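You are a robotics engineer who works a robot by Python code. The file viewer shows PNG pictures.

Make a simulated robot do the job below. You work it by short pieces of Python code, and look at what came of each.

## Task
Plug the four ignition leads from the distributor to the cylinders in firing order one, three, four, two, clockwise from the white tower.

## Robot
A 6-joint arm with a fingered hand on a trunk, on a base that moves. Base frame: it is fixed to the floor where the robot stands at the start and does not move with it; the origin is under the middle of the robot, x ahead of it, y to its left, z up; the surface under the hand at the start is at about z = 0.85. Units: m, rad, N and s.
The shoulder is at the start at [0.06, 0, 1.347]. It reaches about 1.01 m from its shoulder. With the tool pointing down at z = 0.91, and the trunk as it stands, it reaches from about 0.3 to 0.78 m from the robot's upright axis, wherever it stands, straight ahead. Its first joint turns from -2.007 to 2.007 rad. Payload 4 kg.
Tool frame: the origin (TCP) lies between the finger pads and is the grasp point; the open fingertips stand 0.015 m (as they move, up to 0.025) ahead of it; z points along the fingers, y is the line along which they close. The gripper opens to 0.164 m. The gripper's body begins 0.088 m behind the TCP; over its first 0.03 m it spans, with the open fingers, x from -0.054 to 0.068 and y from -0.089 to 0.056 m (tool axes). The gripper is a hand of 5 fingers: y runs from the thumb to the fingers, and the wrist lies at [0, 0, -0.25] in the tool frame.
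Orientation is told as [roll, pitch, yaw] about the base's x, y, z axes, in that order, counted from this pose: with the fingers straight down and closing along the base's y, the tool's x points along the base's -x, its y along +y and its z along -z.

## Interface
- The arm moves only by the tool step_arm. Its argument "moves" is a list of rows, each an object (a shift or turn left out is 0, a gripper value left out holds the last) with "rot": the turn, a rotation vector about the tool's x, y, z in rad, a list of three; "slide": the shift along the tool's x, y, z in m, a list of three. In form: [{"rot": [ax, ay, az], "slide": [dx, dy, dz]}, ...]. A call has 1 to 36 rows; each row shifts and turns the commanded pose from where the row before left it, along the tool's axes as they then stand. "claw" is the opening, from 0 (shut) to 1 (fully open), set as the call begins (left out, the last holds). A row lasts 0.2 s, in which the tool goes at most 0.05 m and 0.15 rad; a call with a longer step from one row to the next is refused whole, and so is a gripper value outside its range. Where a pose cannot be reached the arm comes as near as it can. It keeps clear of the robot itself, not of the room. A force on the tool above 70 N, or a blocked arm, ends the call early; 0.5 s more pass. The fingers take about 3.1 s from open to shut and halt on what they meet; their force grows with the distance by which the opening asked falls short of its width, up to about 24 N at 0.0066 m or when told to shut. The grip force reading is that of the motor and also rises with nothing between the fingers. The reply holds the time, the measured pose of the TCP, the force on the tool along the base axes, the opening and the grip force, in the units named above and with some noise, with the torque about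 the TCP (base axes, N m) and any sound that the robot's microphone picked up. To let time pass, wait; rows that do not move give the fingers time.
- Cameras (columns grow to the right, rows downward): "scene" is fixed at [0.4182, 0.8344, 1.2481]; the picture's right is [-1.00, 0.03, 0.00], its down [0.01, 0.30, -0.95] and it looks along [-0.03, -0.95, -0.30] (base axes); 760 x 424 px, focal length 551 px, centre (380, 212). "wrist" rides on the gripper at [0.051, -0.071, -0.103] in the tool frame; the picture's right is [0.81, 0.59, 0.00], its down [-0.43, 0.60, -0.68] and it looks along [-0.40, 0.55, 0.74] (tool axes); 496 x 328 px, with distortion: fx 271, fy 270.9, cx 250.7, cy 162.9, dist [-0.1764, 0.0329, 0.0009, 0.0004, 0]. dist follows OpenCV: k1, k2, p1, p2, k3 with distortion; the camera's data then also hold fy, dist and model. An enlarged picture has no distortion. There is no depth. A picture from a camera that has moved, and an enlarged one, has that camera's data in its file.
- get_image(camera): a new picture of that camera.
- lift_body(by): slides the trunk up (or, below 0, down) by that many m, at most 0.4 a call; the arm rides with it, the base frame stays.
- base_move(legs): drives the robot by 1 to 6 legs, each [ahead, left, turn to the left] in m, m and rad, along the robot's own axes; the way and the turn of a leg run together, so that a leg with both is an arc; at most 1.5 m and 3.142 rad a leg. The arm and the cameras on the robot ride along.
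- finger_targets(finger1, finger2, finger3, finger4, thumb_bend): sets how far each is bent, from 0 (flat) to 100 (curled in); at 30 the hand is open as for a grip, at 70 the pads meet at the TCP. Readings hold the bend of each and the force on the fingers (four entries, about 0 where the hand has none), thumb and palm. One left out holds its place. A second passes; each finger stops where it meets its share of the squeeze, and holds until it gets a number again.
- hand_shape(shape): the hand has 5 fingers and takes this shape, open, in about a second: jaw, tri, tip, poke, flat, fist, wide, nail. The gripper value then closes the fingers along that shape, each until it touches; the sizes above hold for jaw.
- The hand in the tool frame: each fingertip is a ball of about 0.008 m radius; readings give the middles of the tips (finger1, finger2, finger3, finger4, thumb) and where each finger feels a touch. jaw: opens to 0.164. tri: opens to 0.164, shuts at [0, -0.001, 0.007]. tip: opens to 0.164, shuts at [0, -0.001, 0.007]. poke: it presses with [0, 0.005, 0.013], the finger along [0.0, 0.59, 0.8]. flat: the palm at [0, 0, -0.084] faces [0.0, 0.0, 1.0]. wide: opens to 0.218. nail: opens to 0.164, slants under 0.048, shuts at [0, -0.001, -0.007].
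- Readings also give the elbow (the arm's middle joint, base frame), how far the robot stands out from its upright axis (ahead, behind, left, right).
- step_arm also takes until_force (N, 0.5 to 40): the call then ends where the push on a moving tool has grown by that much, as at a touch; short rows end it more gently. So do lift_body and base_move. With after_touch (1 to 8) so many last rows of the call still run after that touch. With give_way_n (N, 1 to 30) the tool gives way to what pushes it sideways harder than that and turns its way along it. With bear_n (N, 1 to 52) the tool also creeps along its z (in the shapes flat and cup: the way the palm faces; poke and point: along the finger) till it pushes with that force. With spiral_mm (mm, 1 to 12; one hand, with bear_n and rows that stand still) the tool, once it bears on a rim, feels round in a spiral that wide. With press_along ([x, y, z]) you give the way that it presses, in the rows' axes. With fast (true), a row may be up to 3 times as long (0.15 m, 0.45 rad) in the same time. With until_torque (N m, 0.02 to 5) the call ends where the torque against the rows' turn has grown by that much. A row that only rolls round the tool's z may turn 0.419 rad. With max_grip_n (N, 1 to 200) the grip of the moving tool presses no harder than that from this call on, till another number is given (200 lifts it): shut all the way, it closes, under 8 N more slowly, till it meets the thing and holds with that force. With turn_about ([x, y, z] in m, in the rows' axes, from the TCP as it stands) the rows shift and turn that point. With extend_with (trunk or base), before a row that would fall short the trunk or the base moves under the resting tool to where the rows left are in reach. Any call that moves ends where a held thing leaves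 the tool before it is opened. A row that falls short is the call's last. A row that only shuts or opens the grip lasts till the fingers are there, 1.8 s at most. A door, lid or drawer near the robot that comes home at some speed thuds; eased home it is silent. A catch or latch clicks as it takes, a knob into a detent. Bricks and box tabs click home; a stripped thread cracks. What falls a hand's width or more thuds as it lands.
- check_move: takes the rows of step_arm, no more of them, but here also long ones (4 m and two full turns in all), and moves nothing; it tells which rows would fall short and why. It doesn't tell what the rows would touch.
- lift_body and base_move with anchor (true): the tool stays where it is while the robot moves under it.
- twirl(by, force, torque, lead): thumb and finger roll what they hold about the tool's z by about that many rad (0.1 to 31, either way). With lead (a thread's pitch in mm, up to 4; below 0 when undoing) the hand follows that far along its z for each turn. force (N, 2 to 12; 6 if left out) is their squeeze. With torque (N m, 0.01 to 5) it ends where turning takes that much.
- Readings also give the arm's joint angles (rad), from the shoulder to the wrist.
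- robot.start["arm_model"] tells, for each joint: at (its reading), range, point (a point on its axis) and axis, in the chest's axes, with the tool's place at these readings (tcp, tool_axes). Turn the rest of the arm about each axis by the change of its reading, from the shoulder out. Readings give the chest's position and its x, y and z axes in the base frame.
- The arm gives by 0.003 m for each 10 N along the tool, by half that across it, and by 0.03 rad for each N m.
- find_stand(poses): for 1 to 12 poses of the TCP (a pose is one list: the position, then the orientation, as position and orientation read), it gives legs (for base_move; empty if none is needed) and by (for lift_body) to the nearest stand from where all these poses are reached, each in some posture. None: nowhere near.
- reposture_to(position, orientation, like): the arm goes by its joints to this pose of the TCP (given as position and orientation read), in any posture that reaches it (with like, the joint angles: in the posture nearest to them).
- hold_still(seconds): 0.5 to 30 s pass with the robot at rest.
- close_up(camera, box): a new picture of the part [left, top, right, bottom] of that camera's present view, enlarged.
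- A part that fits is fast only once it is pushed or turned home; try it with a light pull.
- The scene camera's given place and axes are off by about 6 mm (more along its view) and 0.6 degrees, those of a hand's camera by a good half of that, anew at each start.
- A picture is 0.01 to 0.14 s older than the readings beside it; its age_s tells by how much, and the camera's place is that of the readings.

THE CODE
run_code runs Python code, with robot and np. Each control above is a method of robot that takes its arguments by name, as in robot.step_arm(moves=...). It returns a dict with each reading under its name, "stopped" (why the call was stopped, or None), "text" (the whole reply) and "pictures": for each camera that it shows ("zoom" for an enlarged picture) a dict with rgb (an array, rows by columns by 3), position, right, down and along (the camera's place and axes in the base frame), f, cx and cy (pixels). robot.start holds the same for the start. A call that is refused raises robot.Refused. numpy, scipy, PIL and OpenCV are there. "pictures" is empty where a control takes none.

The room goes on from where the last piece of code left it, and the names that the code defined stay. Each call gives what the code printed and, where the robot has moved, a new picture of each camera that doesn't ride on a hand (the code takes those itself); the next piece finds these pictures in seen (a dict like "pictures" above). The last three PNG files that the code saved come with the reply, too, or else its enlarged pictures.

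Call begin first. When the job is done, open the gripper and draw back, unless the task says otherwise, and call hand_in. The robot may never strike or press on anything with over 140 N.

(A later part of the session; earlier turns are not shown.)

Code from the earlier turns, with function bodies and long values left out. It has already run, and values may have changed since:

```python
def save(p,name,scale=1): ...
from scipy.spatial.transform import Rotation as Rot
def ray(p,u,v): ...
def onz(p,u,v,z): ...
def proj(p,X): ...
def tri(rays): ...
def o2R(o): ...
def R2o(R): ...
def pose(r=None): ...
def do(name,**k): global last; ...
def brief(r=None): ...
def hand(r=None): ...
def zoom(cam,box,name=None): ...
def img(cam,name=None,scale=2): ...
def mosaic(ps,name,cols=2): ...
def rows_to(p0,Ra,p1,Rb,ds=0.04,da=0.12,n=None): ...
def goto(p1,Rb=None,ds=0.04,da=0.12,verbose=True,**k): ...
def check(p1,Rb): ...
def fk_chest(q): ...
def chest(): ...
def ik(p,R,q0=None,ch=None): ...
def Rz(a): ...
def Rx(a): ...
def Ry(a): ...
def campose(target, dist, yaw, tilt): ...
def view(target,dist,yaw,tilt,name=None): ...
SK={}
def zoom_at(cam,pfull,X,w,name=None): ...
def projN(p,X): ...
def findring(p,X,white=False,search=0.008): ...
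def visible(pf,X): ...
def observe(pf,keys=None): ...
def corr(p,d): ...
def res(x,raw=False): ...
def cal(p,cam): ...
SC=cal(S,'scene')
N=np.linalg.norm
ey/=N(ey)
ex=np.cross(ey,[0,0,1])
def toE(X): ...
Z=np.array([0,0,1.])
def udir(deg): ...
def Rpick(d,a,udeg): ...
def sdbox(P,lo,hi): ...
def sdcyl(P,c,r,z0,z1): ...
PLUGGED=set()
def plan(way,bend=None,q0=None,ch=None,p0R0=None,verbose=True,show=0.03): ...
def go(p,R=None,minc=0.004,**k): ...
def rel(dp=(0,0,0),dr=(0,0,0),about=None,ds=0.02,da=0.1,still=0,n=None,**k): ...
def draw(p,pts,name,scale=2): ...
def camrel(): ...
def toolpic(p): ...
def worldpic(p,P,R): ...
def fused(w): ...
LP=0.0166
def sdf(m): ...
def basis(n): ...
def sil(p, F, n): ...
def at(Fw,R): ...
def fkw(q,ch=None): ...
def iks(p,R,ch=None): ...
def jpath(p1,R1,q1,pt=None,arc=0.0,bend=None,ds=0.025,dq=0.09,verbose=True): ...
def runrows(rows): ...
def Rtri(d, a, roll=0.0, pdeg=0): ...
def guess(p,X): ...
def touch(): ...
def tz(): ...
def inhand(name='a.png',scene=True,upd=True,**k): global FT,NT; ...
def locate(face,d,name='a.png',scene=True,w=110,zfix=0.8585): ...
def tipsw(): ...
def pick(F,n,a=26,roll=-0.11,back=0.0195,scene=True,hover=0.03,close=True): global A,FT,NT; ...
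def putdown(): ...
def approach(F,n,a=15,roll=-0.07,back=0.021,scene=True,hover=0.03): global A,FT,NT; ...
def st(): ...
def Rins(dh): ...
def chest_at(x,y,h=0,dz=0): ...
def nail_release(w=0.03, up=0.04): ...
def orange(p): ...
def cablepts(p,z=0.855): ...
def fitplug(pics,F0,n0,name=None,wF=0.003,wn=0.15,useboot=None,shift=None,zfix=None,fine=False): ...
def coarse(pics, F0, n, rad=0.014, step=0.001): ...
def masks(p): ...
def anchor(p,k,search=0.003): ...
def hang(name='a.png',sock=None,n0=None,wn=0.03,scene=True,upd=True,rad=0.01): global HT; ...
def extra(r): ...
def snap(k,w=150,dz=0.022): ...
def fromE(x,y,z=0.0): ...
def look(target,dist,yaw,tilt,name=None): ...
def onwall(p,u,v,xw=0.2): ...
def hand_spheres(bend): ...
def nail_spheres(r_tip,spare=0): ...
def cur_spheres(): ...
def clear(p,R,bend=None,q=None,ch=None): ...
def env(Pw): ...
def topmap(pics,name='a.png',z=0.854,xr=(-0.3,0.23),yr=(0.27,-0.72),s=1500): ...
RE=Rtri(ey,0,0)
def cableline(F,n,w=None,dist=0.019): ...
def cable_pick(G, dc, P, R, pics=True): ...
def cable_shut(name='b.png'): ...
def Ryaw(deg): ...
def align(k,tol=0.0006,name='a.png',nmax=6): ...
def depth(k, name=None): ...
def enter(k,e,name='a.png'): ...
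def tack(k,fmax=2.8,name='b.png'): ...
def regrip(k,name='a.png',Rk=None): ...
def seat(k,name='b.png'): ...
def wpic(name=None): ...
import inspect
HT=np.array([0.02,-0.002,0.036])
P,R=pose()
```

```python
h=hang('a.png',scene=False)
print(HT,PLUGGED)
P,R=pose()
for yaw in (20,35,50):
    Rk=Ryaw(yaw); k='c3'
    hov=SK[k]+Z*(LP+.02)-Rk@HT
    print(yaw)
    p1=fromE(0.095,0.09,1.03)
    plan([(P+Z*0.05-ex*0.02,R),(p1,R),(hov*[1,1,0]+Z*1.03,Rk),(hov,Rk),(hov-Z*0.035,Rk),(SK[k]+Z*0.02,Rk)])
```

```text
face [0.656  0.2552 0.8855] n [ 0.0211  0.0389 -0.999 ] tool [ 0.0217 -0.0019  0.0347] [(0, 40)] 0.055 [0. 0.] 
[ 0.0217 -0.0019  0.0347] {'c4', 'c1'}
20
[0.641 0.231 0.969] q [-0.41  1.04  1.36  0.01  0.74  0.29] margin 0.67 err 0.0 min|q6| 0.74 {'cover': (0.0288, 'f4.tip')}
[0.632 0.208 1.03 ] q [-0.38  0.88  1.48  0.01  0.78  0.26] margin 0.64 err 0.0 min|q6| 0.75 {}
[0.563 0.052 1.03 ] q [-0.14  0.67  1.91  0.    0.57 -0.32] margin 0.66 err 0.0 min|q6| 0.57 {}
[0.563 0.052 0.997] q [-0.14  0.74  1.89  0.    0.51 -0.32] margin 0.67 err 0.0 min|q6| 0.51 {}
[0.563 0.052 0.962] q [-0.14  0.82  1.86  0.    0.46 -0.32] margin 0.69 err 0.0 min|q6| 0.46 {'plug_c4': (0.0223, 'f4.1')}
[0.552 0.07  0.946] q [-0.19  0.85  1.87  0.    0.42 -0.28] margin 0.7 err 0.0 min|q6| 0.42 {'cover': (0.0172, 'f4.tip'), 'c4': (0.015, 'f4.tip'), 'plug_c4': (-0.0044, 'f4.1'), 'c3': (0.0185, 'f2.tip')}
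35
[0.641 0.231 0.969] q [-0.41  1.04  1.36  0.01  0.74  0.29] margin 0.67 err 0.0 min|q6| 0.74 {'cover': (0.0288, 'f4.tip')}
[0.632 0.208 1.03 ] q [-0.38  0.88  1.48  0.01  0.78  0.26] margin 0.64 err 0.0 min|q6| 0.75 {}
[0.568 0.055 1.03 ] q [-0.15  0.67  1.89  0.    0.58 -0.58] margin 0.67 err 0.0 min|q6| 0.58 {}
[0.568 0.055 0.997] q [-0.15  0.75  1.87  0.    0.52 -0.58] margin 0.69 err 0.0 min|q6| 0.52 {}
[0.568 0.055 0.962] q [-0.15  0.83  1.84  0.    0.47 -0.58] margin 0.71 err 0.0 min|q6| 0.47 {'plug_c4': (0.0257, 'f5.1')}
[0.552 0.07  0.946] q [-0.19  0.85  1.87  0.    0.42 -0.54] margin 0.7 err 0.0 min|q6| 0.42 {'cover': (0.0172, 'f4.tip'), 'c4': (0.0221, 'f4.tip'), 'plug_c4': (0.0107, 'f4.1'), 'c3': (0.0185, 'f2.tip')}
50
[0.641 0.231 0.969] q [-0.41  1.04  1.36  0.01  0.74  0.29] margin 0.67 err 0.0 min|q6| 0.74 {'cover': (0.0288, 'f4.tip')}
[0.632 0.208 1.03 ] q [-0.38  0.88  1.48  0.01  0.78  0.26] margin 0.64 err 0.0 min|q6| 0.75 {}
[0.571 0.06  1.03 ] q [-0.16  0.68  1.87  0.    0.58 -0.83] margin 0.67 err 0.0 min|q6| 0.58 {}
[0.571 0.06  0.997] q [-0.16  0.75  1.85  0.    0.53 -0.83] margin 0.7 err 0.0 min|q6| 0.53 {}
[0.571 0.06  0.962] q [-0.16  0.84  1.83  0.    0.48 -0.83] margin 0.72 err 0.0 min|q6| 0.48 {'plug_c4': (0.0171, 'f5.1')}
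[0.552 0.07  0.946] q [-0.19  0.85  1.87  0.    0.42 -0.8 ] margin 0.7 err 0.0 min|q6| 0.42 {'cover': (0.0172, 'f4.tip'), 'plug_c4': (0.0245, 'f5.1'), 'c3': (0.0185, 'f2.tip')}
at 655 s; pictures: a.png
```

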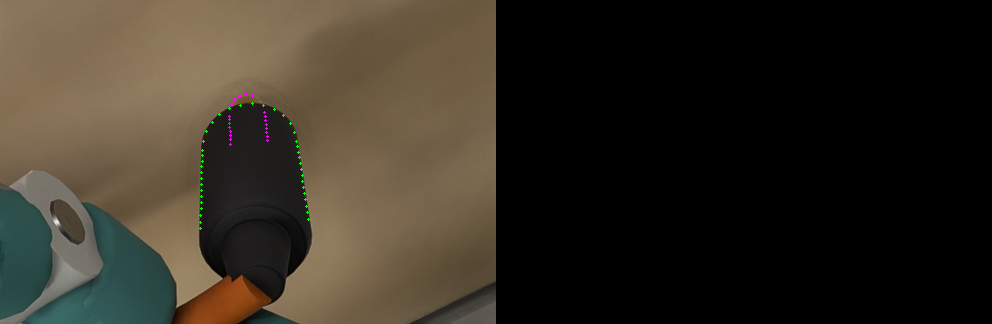

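```python
P,R=pose(); k='c3'; Rk=Ryaw(45)
hov=SK[k]+Z*(LP+.02)-Rk@HT
go(P+Z*0.05-ex*0.02,R,ds=0.008,da=0.04)
go(fromE(0.095,0.09,1.03),R,ds=0.008,da=0.04)
go(hov*[1,1,0]+Z*1.03,Rk,ds=0.008,da=0.04)
go(hov,Rk,ds=0.006,da=0.04); st()
do('hold_still',seconds=1.5)
h=hang('a.png',k)
```

```text
t 660.1 stop None pos [0.6411, 0.2326, 0.9694] ori [-0.001, 0.003, -1.455] F [0.3, -0.4, 0.1] w 0.0024 gf 17.8 q [-0.415, 1.033, 0.0, 1.367, 0.007, 0.74, 0.291]
   err 0.0014 0.0014
t 662.4 stop None pos [0.6323, 0.2076, 1.0296] ori [-0.006, -0.005, -1.454] F [0.0, 0.2, -0.4] w 0.0024 gf 18.2 q [-0.386, 0.88, 0.0, 1.482, -0.005, 0.784, 0.271]
   err 0.0004 0.0081
t 667.2 stop None pos [0.5688, 0.0572, 1.0296] ori [0.008, -0.003, -0.678] F [-1.1, 0.4, 0.2] w 0.0024 gf 18.2 q [-0.152, 0.675, 0.0, 1.888, 0.01, 0.569, -0.752]
   err 0.0017 0.0092
t 668.8 stop None pos [0.5691, 0.0587, 0.9965] ori [0.0, 0.006, -0.678] F [-0.1, 0.0, -0.2] w 0.0023 gf 17.7 q [-0.154, 0.754, 0.0, 1.857, 0.01, 0.534, -0.752]
   err 0.0012 0.0069
F [-0.14, 0.31, 0.19] bend [18.0, 74.0, 73.0, 18.0, 64.0] ff [0.0, 0.0, 0.0, 0.0, 0.0, 0.1] tips [[0.0076, 0.0081, -0.0067], [-0.0074, 0.0094, -0.0057], [0.0002, -0.0103, -0.0069]]
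[]
face [0.5506 0.0689 0.9629] n [-0.0137 -0.0099 -0.9999] tool [ 0.021  -0.0038  0.0343] [(19, 13), (0, 37)] 0.117 [ 0.   0.  -0.   0.1] ('tip off mm', array([-1.5, -1.6, 20.5]), [array([-0.49,  0.74]), array([-0.13, -0.01])])
at 671 s; pictures: scene, a.png
```

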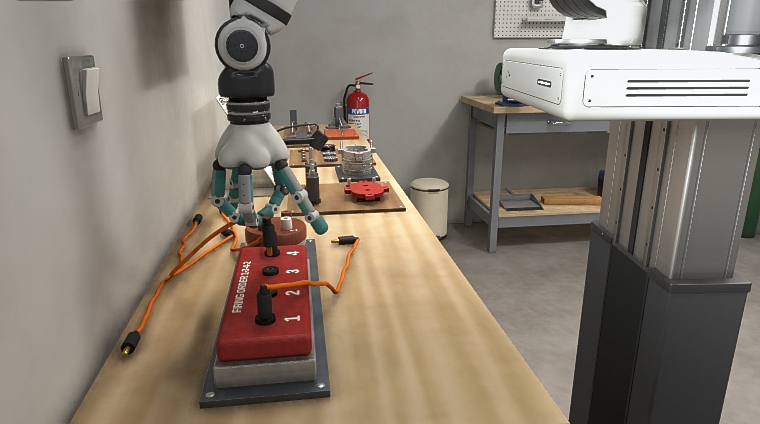

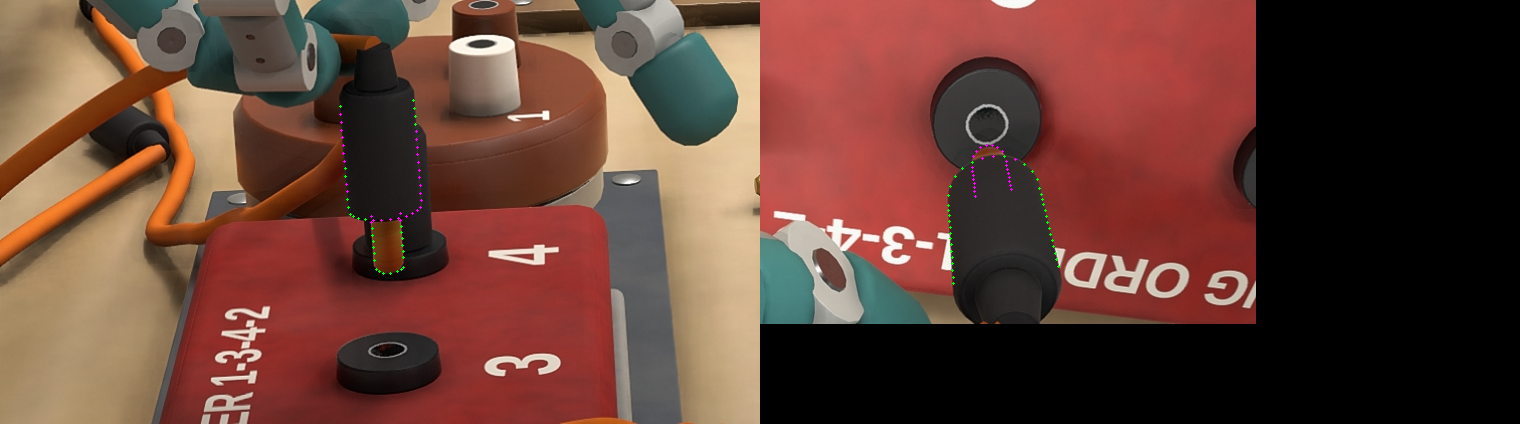

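```python
e=align('c3'); print(e)
```

```text
face [0.551  0.0687 0.9629] n [-0.0039 -0.012  -0.9999] tool [ 0.0206 -0.0038  0.0342] [(19, 15), (0, 37)] 0.108 [-0.  -0.   0.  -0.1] ('tip off mm', array([-1. , -1.8, 20.5]), [array([-0.51,  0.77]), array([-0.13, -0.01])])
face [0.551  0.0688 0.963 ] n [-0.0039 -0.0115 -0.9999] tool [ 0.0206 -0.0037  0.0342] [(19, 13), (0, 37)] 0.105 [-0. -0.  0. -0.] ('tip off mm', array([-1. , -1.8, 20.6]), [array([-0.51,  0.77]), array([-0.13, -0.01])])
face [0.5524 0.0704 0.9465] n [ 0.003  -0.0161 -0.9999] tool [ 0.0211 -0.0049  0.0352] [(19, 19), (0, 32)] 0.117 [-0.1 -0.1  0.1 -0.7] ('tip off mm', array([ 0.5, -0.2,  4.1]), [array([-0.86,  1.9 ]), array([-0.1 ,  0.05])])
face [0.5532 0.0711 0.9463] n [ 0.0186 -0.0011 -0.9998] tool [ 0.0209 -0.0038  0.0354] [(19, 18), (0, 34)] 0.129 [-0.1 -0.1  0.1 -0.7] ('tip off mm', array([1.6, 0.7, 3.9]), [array([-0.82,  1.92]), array([-0.08, -0.01])])
face [0.5513 0.0711 0.9457] n [-0.0018 -0.0106 -0.9999] tool [ 0.021  -0.0033  0.0348] [(18, 23), (0, 32)] 0.091 [ 0.  -0.  -0.   0.1] ('tip off mm', array([-0.7,  0.6,  3.3]), [array([-1.03,  0.65]), array([-0.13, -0.03])])
face [0.5513 0.0712 0.9458] n [-0.0005 -0.0081 -1.    ] tool [ 0.021  -0.0033  0.0347] [(19, 22), (0, 33)] 0.09 [-0. -0.  0. -0.] ('tip off mm', array([-0.6,  0.7,  3.4]), [array([-0.99,  0.6 ]), array([-0.12,  0.03])])
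face [0.5513 0.0701 0.9466] n [ 0.0029 -0.0085 -1.    ] tool [ 0.0211 -0.0037  0.035 ] [(19, 18), (0, 32)] 0.101 [-0. -0.  0. -0.] ('tip off mm', array([-0.6, -0.4,  4.2]), [array([-1.02,  1.06]), array([-0.11, -0.03])])
face [0.5513 0.0702 0.9467] n [ 0.0041 -0.0044 -1.    ] tool [ 0.0212 -0.0036  0.035 ] [(19, 19), (0, 32)] 0.099 [ 0. -0.  0. -0.] ('tip off mm', array([-0.6, -0.2,  4.2]), [array([-1.04,  1.08]), array([-0.11, -0.03])])
face [0.5522 0.0702 0.9456] n [ 0.0039 -0.0038 -1.    ] tool [ 0.0206 -0.0032  0.0346] [(18, 23), (0, 32)] 0.098 [-0.  -0.1  0.1 -0.2] ('tip off mm', array([ 0.4, -0.2,  3.1]), [array([-0.83,  0.35]), array([-0.11, -0.03])])
face [0.5522 0.0703 0.9456] n [ 0.0004 -0.0024 -1.    ] tool [ 0.0207 -0.0033  0.0346] [(16, 24), (0, 33)] 0.1 [ 0. -0.  0. -0.] ('tip off mm', array([ 0.2, -0.1,  3.1]), [array([-0.77,  0.27]), array([-0.12,  0.03])])
[ 0.0003 -0.0002  0.0031]
at 688 s; pictures: scene, a.png
```

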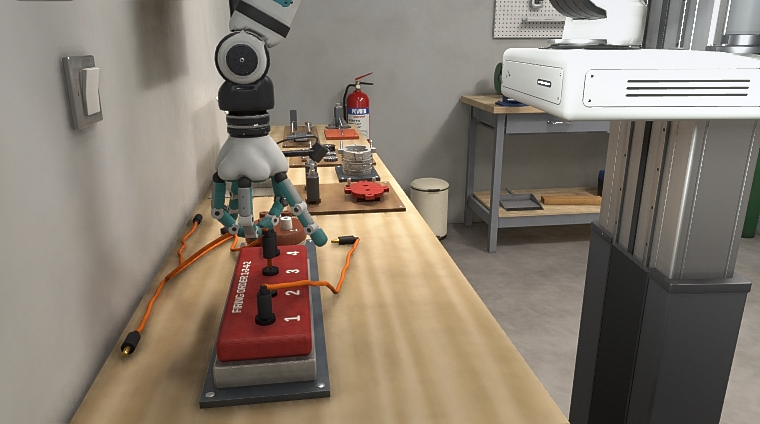

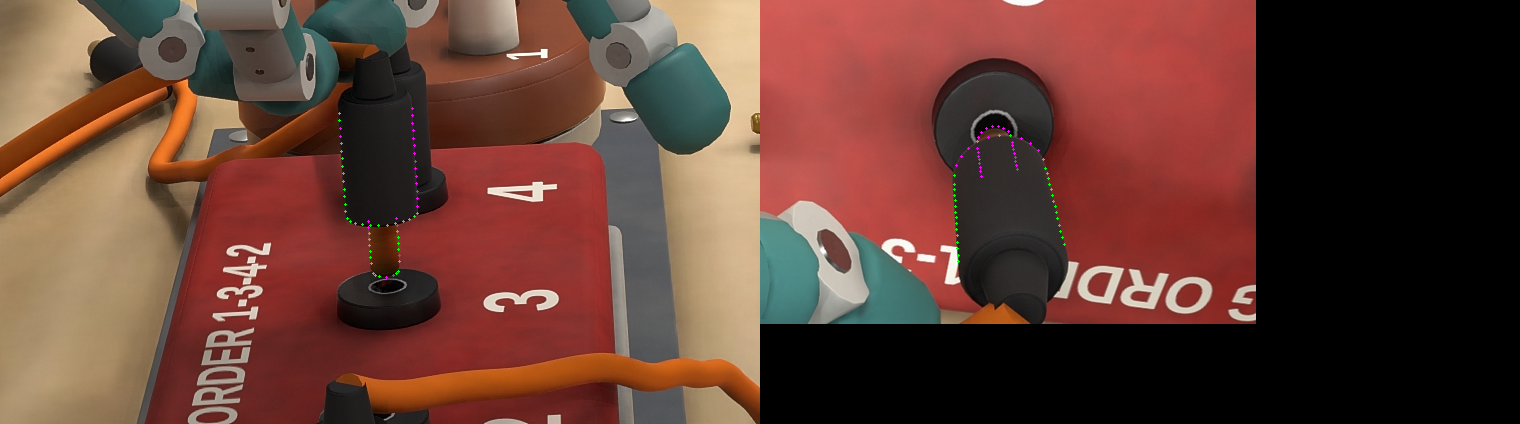

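```python
h=enter('c3',e)
```

```text
[0.5719, 0.0599, 0.9731] [-0.4, 0.2, 0.17] ['stops so far: 1']
face [0.5525 0.0693 0.938 ] n [-0.027  -0.0098 -0.9996] tool [ 0.0206 -0.0043  0.0349] [(9, 25), (0, 29)] 0.107 [ 0.1 -0.   0.   0.4] ('tip off mm', array([ 0.2, -1.2, -4.4]), [None, None])
at 693 s; pictures: scene
```

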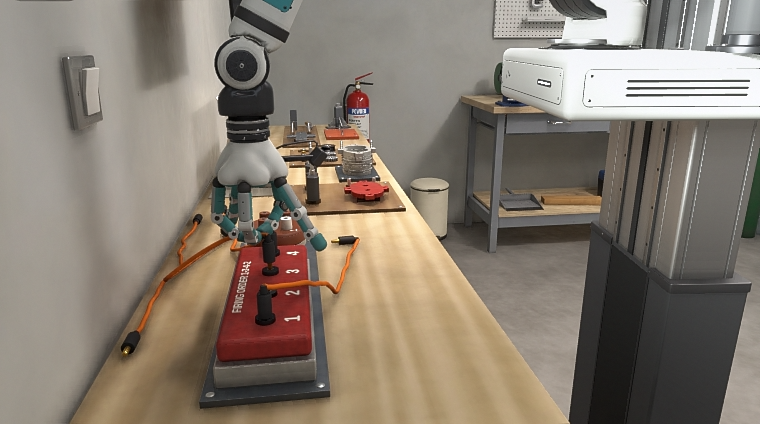

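```python
mosaic([depth('c3'),zoom('wrist',[205,55,335,150])],'c.png',3)
```

```text
at 693 s; pictures: c.png
```

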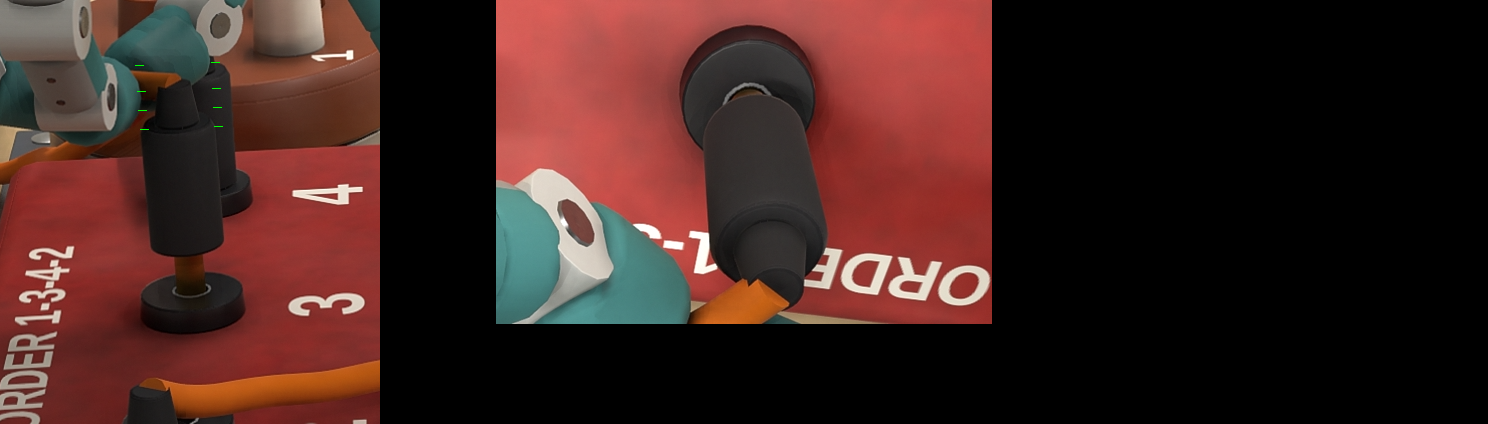

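```python
tack('c3')
```

```text
[0.571, 0.0605, 0.9696] [-0.44, 0.42, 1.22] [0.1, 0.0, 0.1, 0.0, 0.1, 0.0]
[0.5719, 0.0608, 0.9669] [-0.14, 0.23, 1.06] [0.0, 0.1, 0.0, 0.0, 0.1, 0.0]
[0.5709, 0.061, 0.9673] [-0.63, 0.01, 1.28] [0.0, 0.1, 0.1, 0.1, 0.0, 0.1]
[0.5715, 0.0599, 0.9643] [-0.5, 0.37, 1.75] [0.0, 0.0, 0.0, 0.0, 0.0, 0.0]
[0.5728, 0.0603, 0.9617] [-0.36, 0.45, 2.04] [0.0, 0.0, 0.1, 0.1, 0.0, 0.0]
[0.571, 0.0609, 0.9604] [0.02, -0.11, 2.55] [0.0, 0.0, 0.1, 0.0, 0.0, 0.0]
[0.5715, 0.0607, 0.9614] [-0.34, 0.3, 1.16]
[0.5715, 0.0602, 0.9634] [0.05, 0.22, 0.19]
at 706 s; pictures: scene, b.png
```

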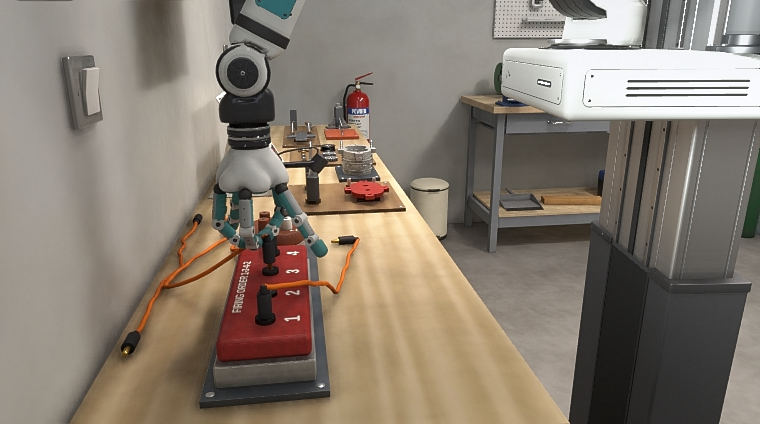

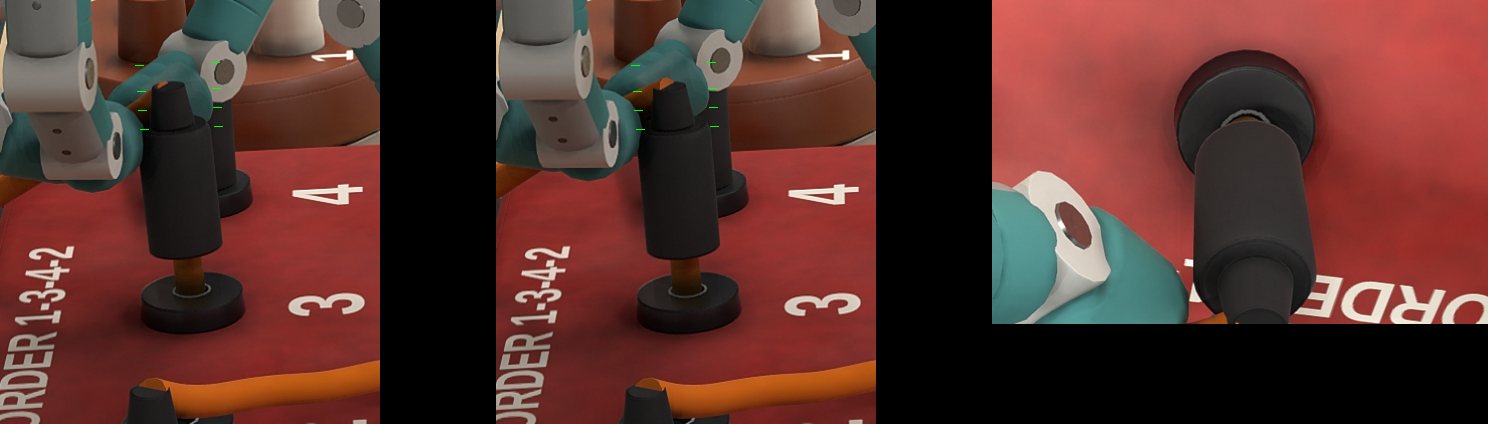

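```python
regrip('c3','d.png')
```

```text
F [-0.11, 0.05, 0.14] bend [0.0, 65.0, 65.0, 0.0, 54.0] ff [0.0, 0.0, 0.0, 0.0, 0.0, 0.1] tips [[0.0172, 0.0235, -0.0073], [-0.0165, 0.0222, -0.0082], [-0.0005, -0.0286, -0.0086]]
[]
F [0.08, 0.34, 2.03] bend [0.0, 65.0, 65.0, 0.0, 54.0] ff [0.1, 0.0, 0.0, 0.0, 0.0, 0.1] tips [[0.0172, 0.0235, -0.0073], [-0.0153, 0.0214, -0.0078], [-0.0005, -0.0286, -0.0086]]
[]
at 714 s; pictures: scene, d.png
```

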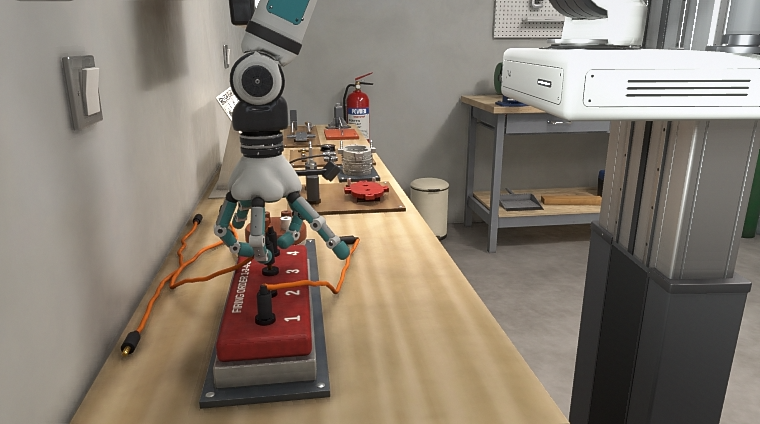

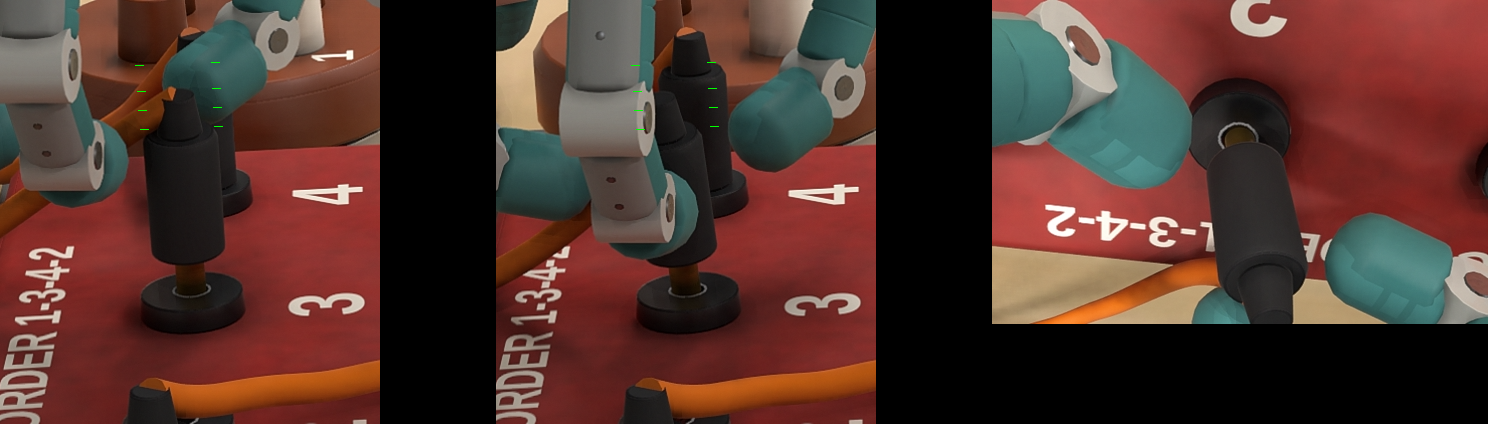

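```python
st(); P,R=pose(); mosaic([zoom_at('scene',SC,P,200),img('wrist')],'a.png'); print(clear(P,R))
```

```text
F [0.28, 0.32, 2.33] bend [0.0, 65.0, 65.0, 0.0, 54.0] ff [0.1, 0.0, 0.0, 0.0, 0.0, 0.0] tips [[0.0172, 0.0235, -0.0073], [-0.0171, 0.0232, -0.0067], [-0.0005, -0.0286, -0.0086]]
[]
{'table': (0.1029, 'f5.tip'), 'wall': (0.1375, 'f3.1'), 'plate': (0.0924, 'f5.tip'), 'cover': (0.0329, 'f5.tip'), 'dist': (0.08, 'f4.tip'), 'board': (0.4131, 'f4.tip'), 'items': (0.4375, 'f4.tip'), 'poster': (0.5823, 'f4.tip'), 'switch': (0.1377, 'wrist'), 'c4': (0.0459, 'f5.2'), 'plug_c4': (0.0333, 'f4.1'), 'c3': (0.0304, 'f2.tip'), 'c2': (0.0343, 'f2.2'), 'c1': (0.0893, 'f2.1'), 'plug_c1': (0.076, 'f2.1'), 't1': (0.1094, 'f4.tip'), 't3': (0.0909, 'f4.tip'), 't4': (0.1294, 'f4.tip'), 't2': (0.1436, 'f4.tip'), 'head': (0.0559, 'f5.tip'), 'lamp1': (0.216, 'wrist'), 'lamp2': (0.197, 'wrist')}
at 714 s; pictures: scene, a.png
```

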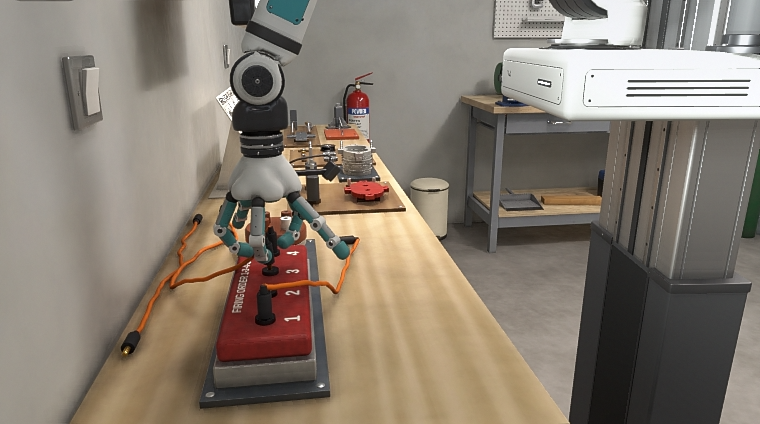

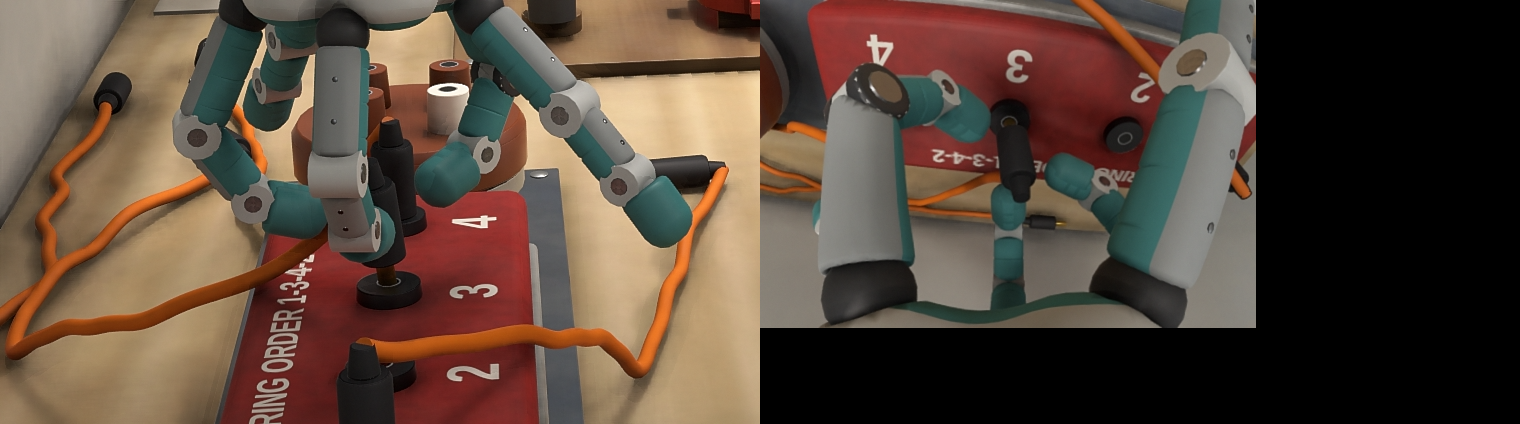

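```python
P,R=pose()
for yaw in (60,70,80,90,-5,0):
    Rk=Ryaw(yaw); print(yaw)
    plan([(P+Z*0.015,R),(P+Z*0.015,Rk),(P,Rk),(P-Z*0.011,Rk)])
```

```text
60
[0.554 0.069 0.97 ] q [-0.18  0.8   1.88  0.02  0.46 -0.73] margin 0.68 err 0.0 min|q6| 0.46 {}
[0.554 0.069 0.97 ] q [-0.18  0.8   1.88  0.    0.46 -0.98] margin 0.68 err 0.0 min|q6| 0.46 {'plug_c4': (0.023, 'f5.1')}
[0.554 0.069 0.954] q [-0.18  0.83  1.87  0.    0.44 -0.98] margin 0.7 err 0.0 min|q6| 0.44 {'plug_c4': (0.0208, 'f5.2')}
[0.554 0.069 0.944] q [-0.18  0.86  1.86  0.    0.42 -0.98] margin 0.71 err 0.0 min|q6| 0.42 {'cover': (0.022, 'f2.tip'), 'c4': (0.0293, 'f5.2'), 'plug_c4': (0.0185, 'f5.1'), 'c3': (0.0202, 'f2.tip'), 'c2': (0.0232, 'f2.2')}
70
[0.554 0.069 0.97 ] q [-0.18  0.8   1.88  0.02  0.46 -0.73] margin 0.68 err 0.0 min|q6| 0.46 {}
[0.554 0.069 0.97 ] q [-0.18  0.8   1.88  0.    0.46 -1.16] margin 0.68 err 0.0 min|q6| 0.46 {'plug_c4': (0.0148, 'f5.1')}
[0.554 0.069 0.954] q [-0.18  0.83  1.87  0.    0.44 -1.16] margin 0.7 err 0.0 min|q6| 0.44 {'plug_c4': (0.0112, 'f5.1')}
[0.554 0.069 0.944] q [-0.18  0.86  1.86  0.    0.42 -1.16] margin 0.71 err 0.0 min|q6| 0.42 {'cover': (0.022, 'f2.tip'), 'c4': (0.0248, 'f5.2'), 'plug_c4': (0.0097, 'f5.1'), 'c3': (0.0201, 'f2.tip'), 'c2': (0.0252, 'f2.2')}
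80
[0.554 0.069 0.97 ] q [-0.18  0.8   1.88  0.02  0.46 -0.73] margin 0.68 err 0.0 min|q6| 0.46 {}
[0.554 0.069 0.97 ] q [-0.18  0.8   1.88  0.    0.46 -1.33] margin 0.68 err 0.0 min|q6| 0.46 {'plug_c4': (0.0087, 'f5.1')}
[0.554 0.069 0.954] q [-0.18  0.83  1.87  0.    0.44 -1.33] margin 0.7 err 0.0 min|q6| 0.44 {'plug_c4': (0.0026, 'f5.1'), 'c3': (0.0299, 'f2.tip')}
[0.554 0.069 0.944] q [-0.18  0.86  1.86  0.    0.42 -1.33] margin 0.71 err 0.0 min|q6| 0.42 {'cover': (0.022, 'f2.tip'), 'c4': (0.0222, 'f5.2'), 'plug_c4': (-0.0005, 'f5.1'), 'c3': (0.02, 'f2.tip'), 'c2': (0.0292, 'f2.2')}
90
[0.554 0.069 0.97 ] q [-0.18  0.8   1.88  0.02  0.46 -0.73] margin 0.68 err 0.0 min|q6| 0.46 {}
[0.554 0.069 0.97 ] q [-0.18  0.8   1.88  0.    0.46 -1.51] margin 0.68 err 0.0 min|q6| 0.46 {'plug_c4': (0.0067, 'f5.1')}
[0.554 0.069 0.954] q [-0.18  0.83  1.87  0.    0.44 -1.51] margin 0.7 err 0.0 min|q6| 0.44 {'plug_c4': (-0.0005, 'f5.1'), 'c3': (0.0299, 'f2.tip')}
[0.554 0.069 0.944] q [-0.18  0.86  1.86  0.    0.42 -1.51] margin 0.71 err 0.0 min|q6| 0.42 {'cover': (0.022, 'f2.tip'), 'c4': (0.0215, 'f5.2'), 'plug_c4': (-0.005, 'f5.1'), 'c3': (0.0199, 'f2.tip')}
-5
[0.554 0.069 0.97 ] q [-0.18  0.8   1.88  0.02  0.46 -0.73] margin 0.68 err 0.0 min|q6| 0.46 {}
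[0.554 0.069 0.97 ] q [-0.18  0.8   1.88  0.    0.46  0.15] margin 0.68 err 0.0 min|q6| 0.46 {'plug_c4': (0.0219, 'f4.1')}
[0.554 0.069 0.954] q [-0.18  0.83  1.87  0.    0.44  0.15] margin 0.7 err 0.0 min|q6| 0.44 {'plug_c4': (0.0264, 'f4.1'), 'plug_c1': (0.0281, 'f1.tip')}
[0.554 0.069 0.944] q [-0.18  0.86  1.86  0.    0.42  0.15] margin 0.71 err 0.0 min|q6| 0.42 {'cover': (0.022, 'f2.tip'), 'plug_c4': (0.0216, 'f4.1'), 'c3': (0.0202, 'f5.tip'), 'plug_c1': (0.0276, 'f1.tip')}
0
[0.554 0.069 0.97 ] q [-0.18  0.8   1.88  0.02  0.46 -0.73] margin 0.68 err 0.0 min|q6| 0.46 {}
[0.554 0.069 0.97 ] q [-0.18  0.8   1.88  0.    0.46  0.06] margin 0.68 err 0.0 min|q6| 0.46 {'plug_c4': (0.0218, 'f4.1')}
[0.554 0.069 0.954] q [-0.18  0.83  1.87  0.    0.44  0.06] margin 0.7 err 0.0 min|q6| 0.44 {'plug_c4': (0.0213, 'f4.1')}
[0.554 0.069 0.944] q [-0.18  0.86  1.86  0.    0.42  0.06] margin 0.71 err 0.0 min|q6| 0.42 {'cover': (0.022, 'f2.tip'), 'plug_c4': (0.016, 'f4.1'), 'c3': (0.0203, 'f5.tip')}
at 714 s; pictures: none, as the robot has not moved
```

```python
P,R=fused(img('wrist'))
rel(Z*0.014,ds=0.002,still=2); st()
Rk=Ryaw(72)
P,R=pose()
rel([0,0,0],Rot.from_matrix(Rk@R.T).as_rotvec(),da=0.04,still=2); st()
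P,R=pose(); mosaic([zoom_at('scene',SC,P,160),zoom('wrist',[150,70,350,230])],'a.png')
```

```text
F [0.05, -0.13, 0.22] bend [0.0, 65.0, 65.0, 0.0, 54.0] ff [0.0, 0.1, 0.0, 0.1, 0.0, 0.0] tips [[0.0172, 0.0235, -0.0073], [-0.0171, 0.0232, -0.0067], [-0.0005, -0.0286, -0.0086]]
[]
F [-0.23, -0.05, -0.18] bend [0.0, 65.0, 65.0, 0.0, 54.0] ff [0.0, 0.0, 0.0, 0.0, 0.0, 0.0] tips [[0.0172, 0.0235, -0.0073], [-0.0171, 0.0232, -0.0067], [-0.0005, -0.0286, -0.0086]]
[]
at 720 s; pictures: scene, a.png
```

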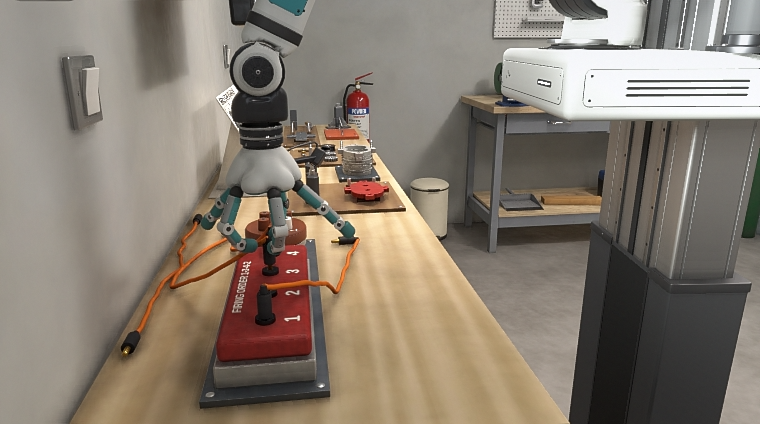

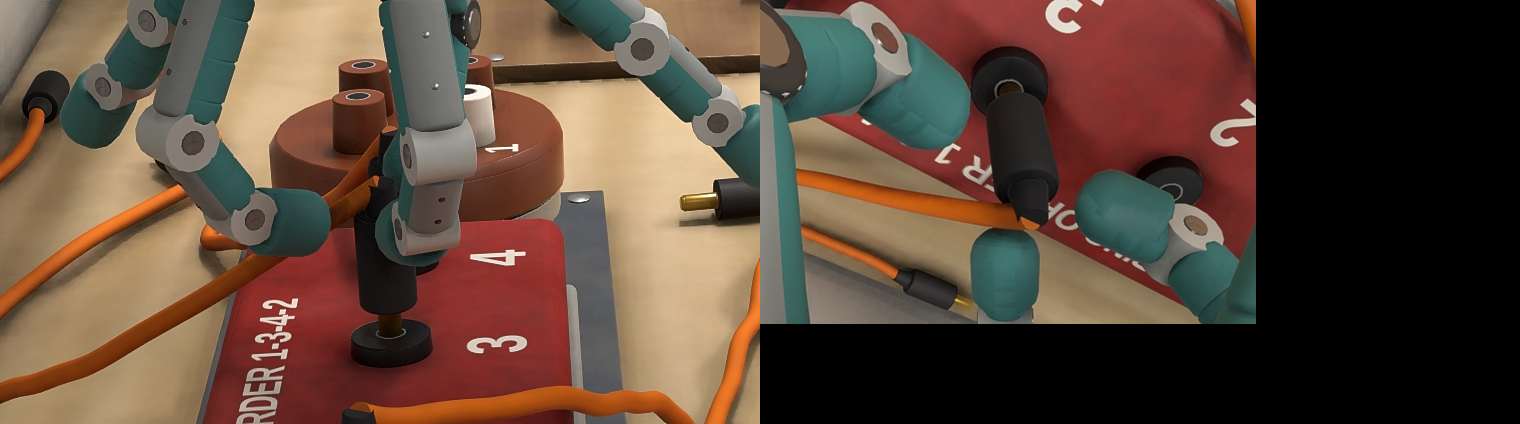

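```python
def around(k,name='d.png'):
    P,R=fused(img('wrist')); gp=SK[k]+Z*0.0335; tgt=gp-R@np.array([0,0,-0.0075])
    print('off',np.round((tgt-P)*1e3,1))
    if N((tgt-P)[:2])>0.0012: rel([tgt[0]-P[0],tgt[1]-P[1],0],ds=0.003)
    rel([0,0,tgt[2]-P[2]],ds=0.003,still=2); st()
    mosaic([depth(k),zoom('wrist',[175,70,325,197])],name,3)
around('c3')
```

```text
off [ -0.1   0.4 -14.4]
F [0.33, -0.36, 0.1] bend [0.0, 65.0, 65.0, 0.0, 54.0] ff [0.0, 0.0, 0.1, 0.1, 0.1, 0.1] tips [[0.0172, 0.0235, -0.0073], [-0.0171, 0.0232, -0.0067], [-0.0005, -0.0286, -0.0086]]
[]
at 722 s; pictures: scene, d.png
```

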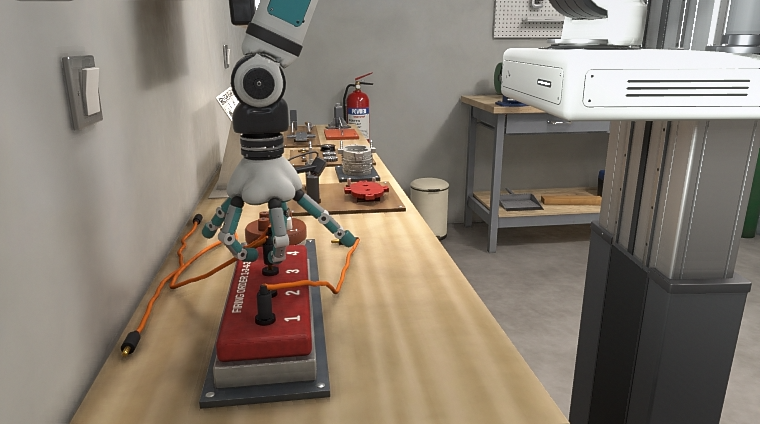

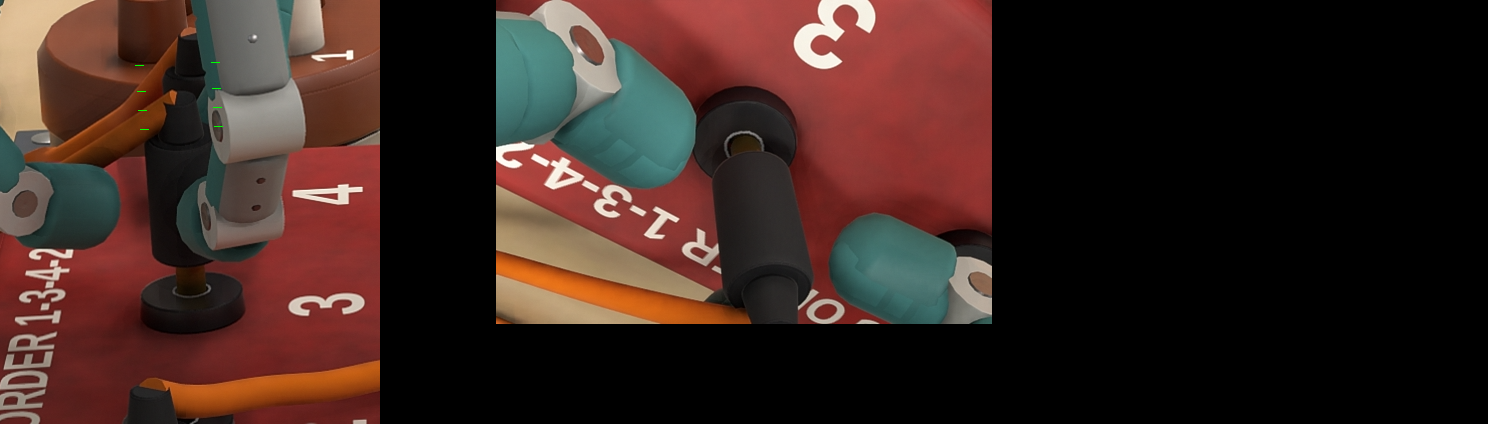

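```python
print(seat('c3'))
```

```text
F [-0.2, 2.71, 0.59] bend [27.0, 73.0, 73.0, 27.0, 61.0] ff [0.1, 13.7, 13.5, 0.0, 18.6, 0.0] tips [[0.009, 0.0112, -0.0088], [-0.0092, 0.0105, -0.007], [0.0, -0.0131, -0.008]]
['touch: [-, [0.0044, 0.0069, -0.0028], [-0.0045, 0.008, -0.0044], -, [0.0006, -0.0085, -0.0064]]']
[0.5537, 0.0697, 0.9501] [-0.4, 3.72, 2.81] [0.0, 14.4, 15.1, 0.1, 18.8, 0.0] []
[0.5544, 0.0693, 0.9489] [-1.14, 2.57, 4.55] [0.0, 14.4, 15.7, 0.0, 20.3, 0.0] []
[0.5534, 0.0708, 0.9464] [-0.72, 3.42, 3.13] [0.0, 13.5, 15.9, 0.0, 18.9, 0.0] []
[0.5527, 0.068, 0.9453] [-1.77, 3.36, 3.82] [0.1, 14.3, 16.1, 0.1, 19.0, 0.0] []
[0.5538, 0.0695, 0.9442] [-0.69, 2.27, 6.27] [0.1, 14.1, 17.1, 0.1, 20.3, 0.0] []
[0.553, 0.07, 0.9422] [-2.42, 3.77, 10.27] [0.0, 15.6, 17.4, 0.1, 21.0, 0.0] []
[0.5532, 0.0701, 0.9419] [-2.8, 3.59, 11.1] [0.0, 15.3, 18.3, 0.0, 21.4, 0.1] []
[0.5536, 0.0698, 0.9398] [-3.28, 4.21, 9.98] [0.0, 14.5, 18.7, 0.0, 20.9, 0.0] ['heard: snap']
[0.5545, 0.0687, 0.9378] [-2.76, 3.96, 11.17] [0.1, 14.6, 19.8, 0.0, 21.3, 0.1] []
[0.5544, 0.0687, 0.9375] [-3.22, 4.04, 14.46] [0.0, 13.5, 21.3, 0.1, 22.1, 0.0] []
[0.554, 0.0706, 0.9375] [-3.77, 3.44, 19.45] [0.1, 18.5, 18.3, 0.1, 26.2, 0.0] []
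unload [-0.07, 1.63, 4.61] ['stops so far: 1']
['stops so far: 1']
F [-0.06, 0.07, -0.34] bend [0.0, 65.0, 64.0, 0.0, 53.0] ff [0.1, 0.0, 0.0, 0.0, 0.0, 0.0] tips [[0.0176, 0.0234, -0.0072], [-0.0172, 0.0239, -0.0073], [-0.0001, -0.0293, -0.0079]]
[]
True
at 749 s; pictures: scene, b.png
```

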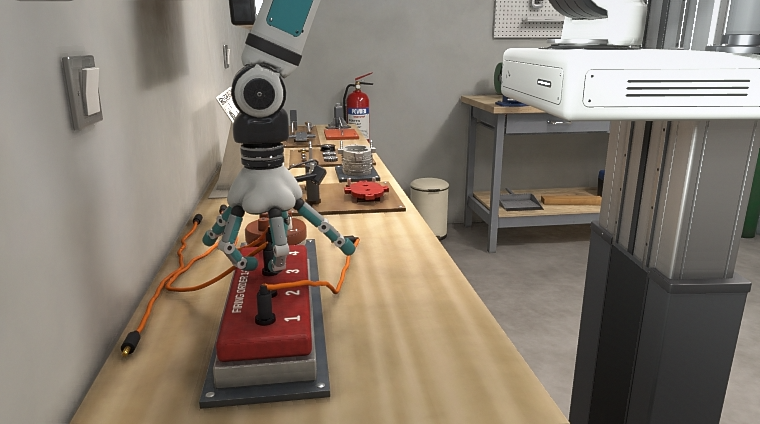

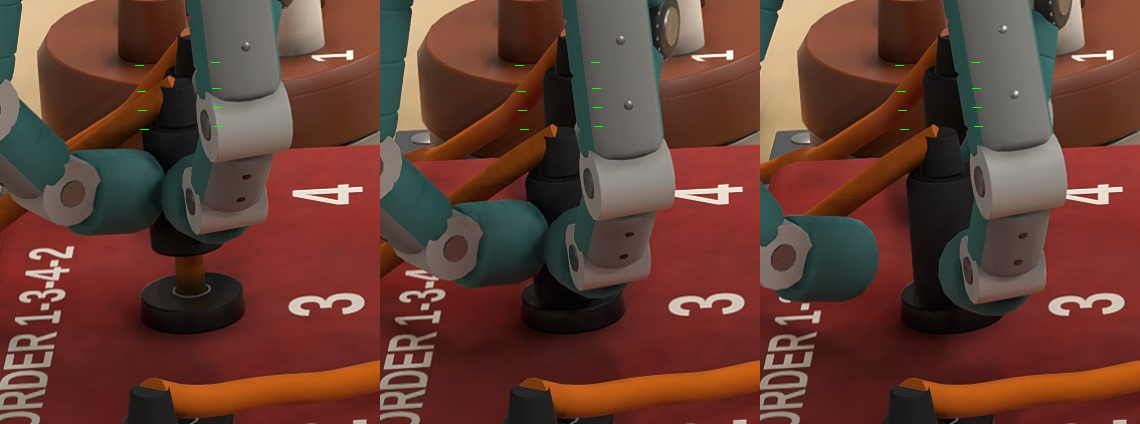

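```python
r=rel([0,0,0.075],ds=0.006); st(); print(extra(r))
go(fromE(0.10,0.04,1.03),RE,ds=0.02,da=0.08); st()
w,P,R=wpic('a.png')
```

```text
F [0.08, -0.1, 0.13] bend [0.0, 65.0, 64.0, 0.0, 53.0] ff [0.0, 0.1, 0.0, 0.1, 0.0, 0.0] tips [[0.0176, 0.0234, -0.0072], [-0.0172, 0.0239, -0.0073], [-0.0001, -0.0293, -0.0079]]
[]
['stops so far: 1']
t 755.8 stop None pos [0.6419, 0.1578, 1.0297] ori [-0.004, 0.007, -1.458] F [0.0, 0.0, -0.5] w 0.0418 gf 0.0 q [-0.298, 0.862, 0.0, 1.518, 0.012, 0.763, 0.175]
   err 0.0012 0.0083
F [-0.02, 0.05, 0.2] bend [0.0, 65.0, 64.0, 0.0, 53.0] ff [0.1, 0.1, 0.1, 0.0, 0.0, 0.0] tips [[0.0176, 0.0234, -0.0072], [-0.0172, 0.0239, -0.0073], [-0.0001, -0.0293, -0.0079]]
[]
at 756 s; pictures: scene, a.png
```

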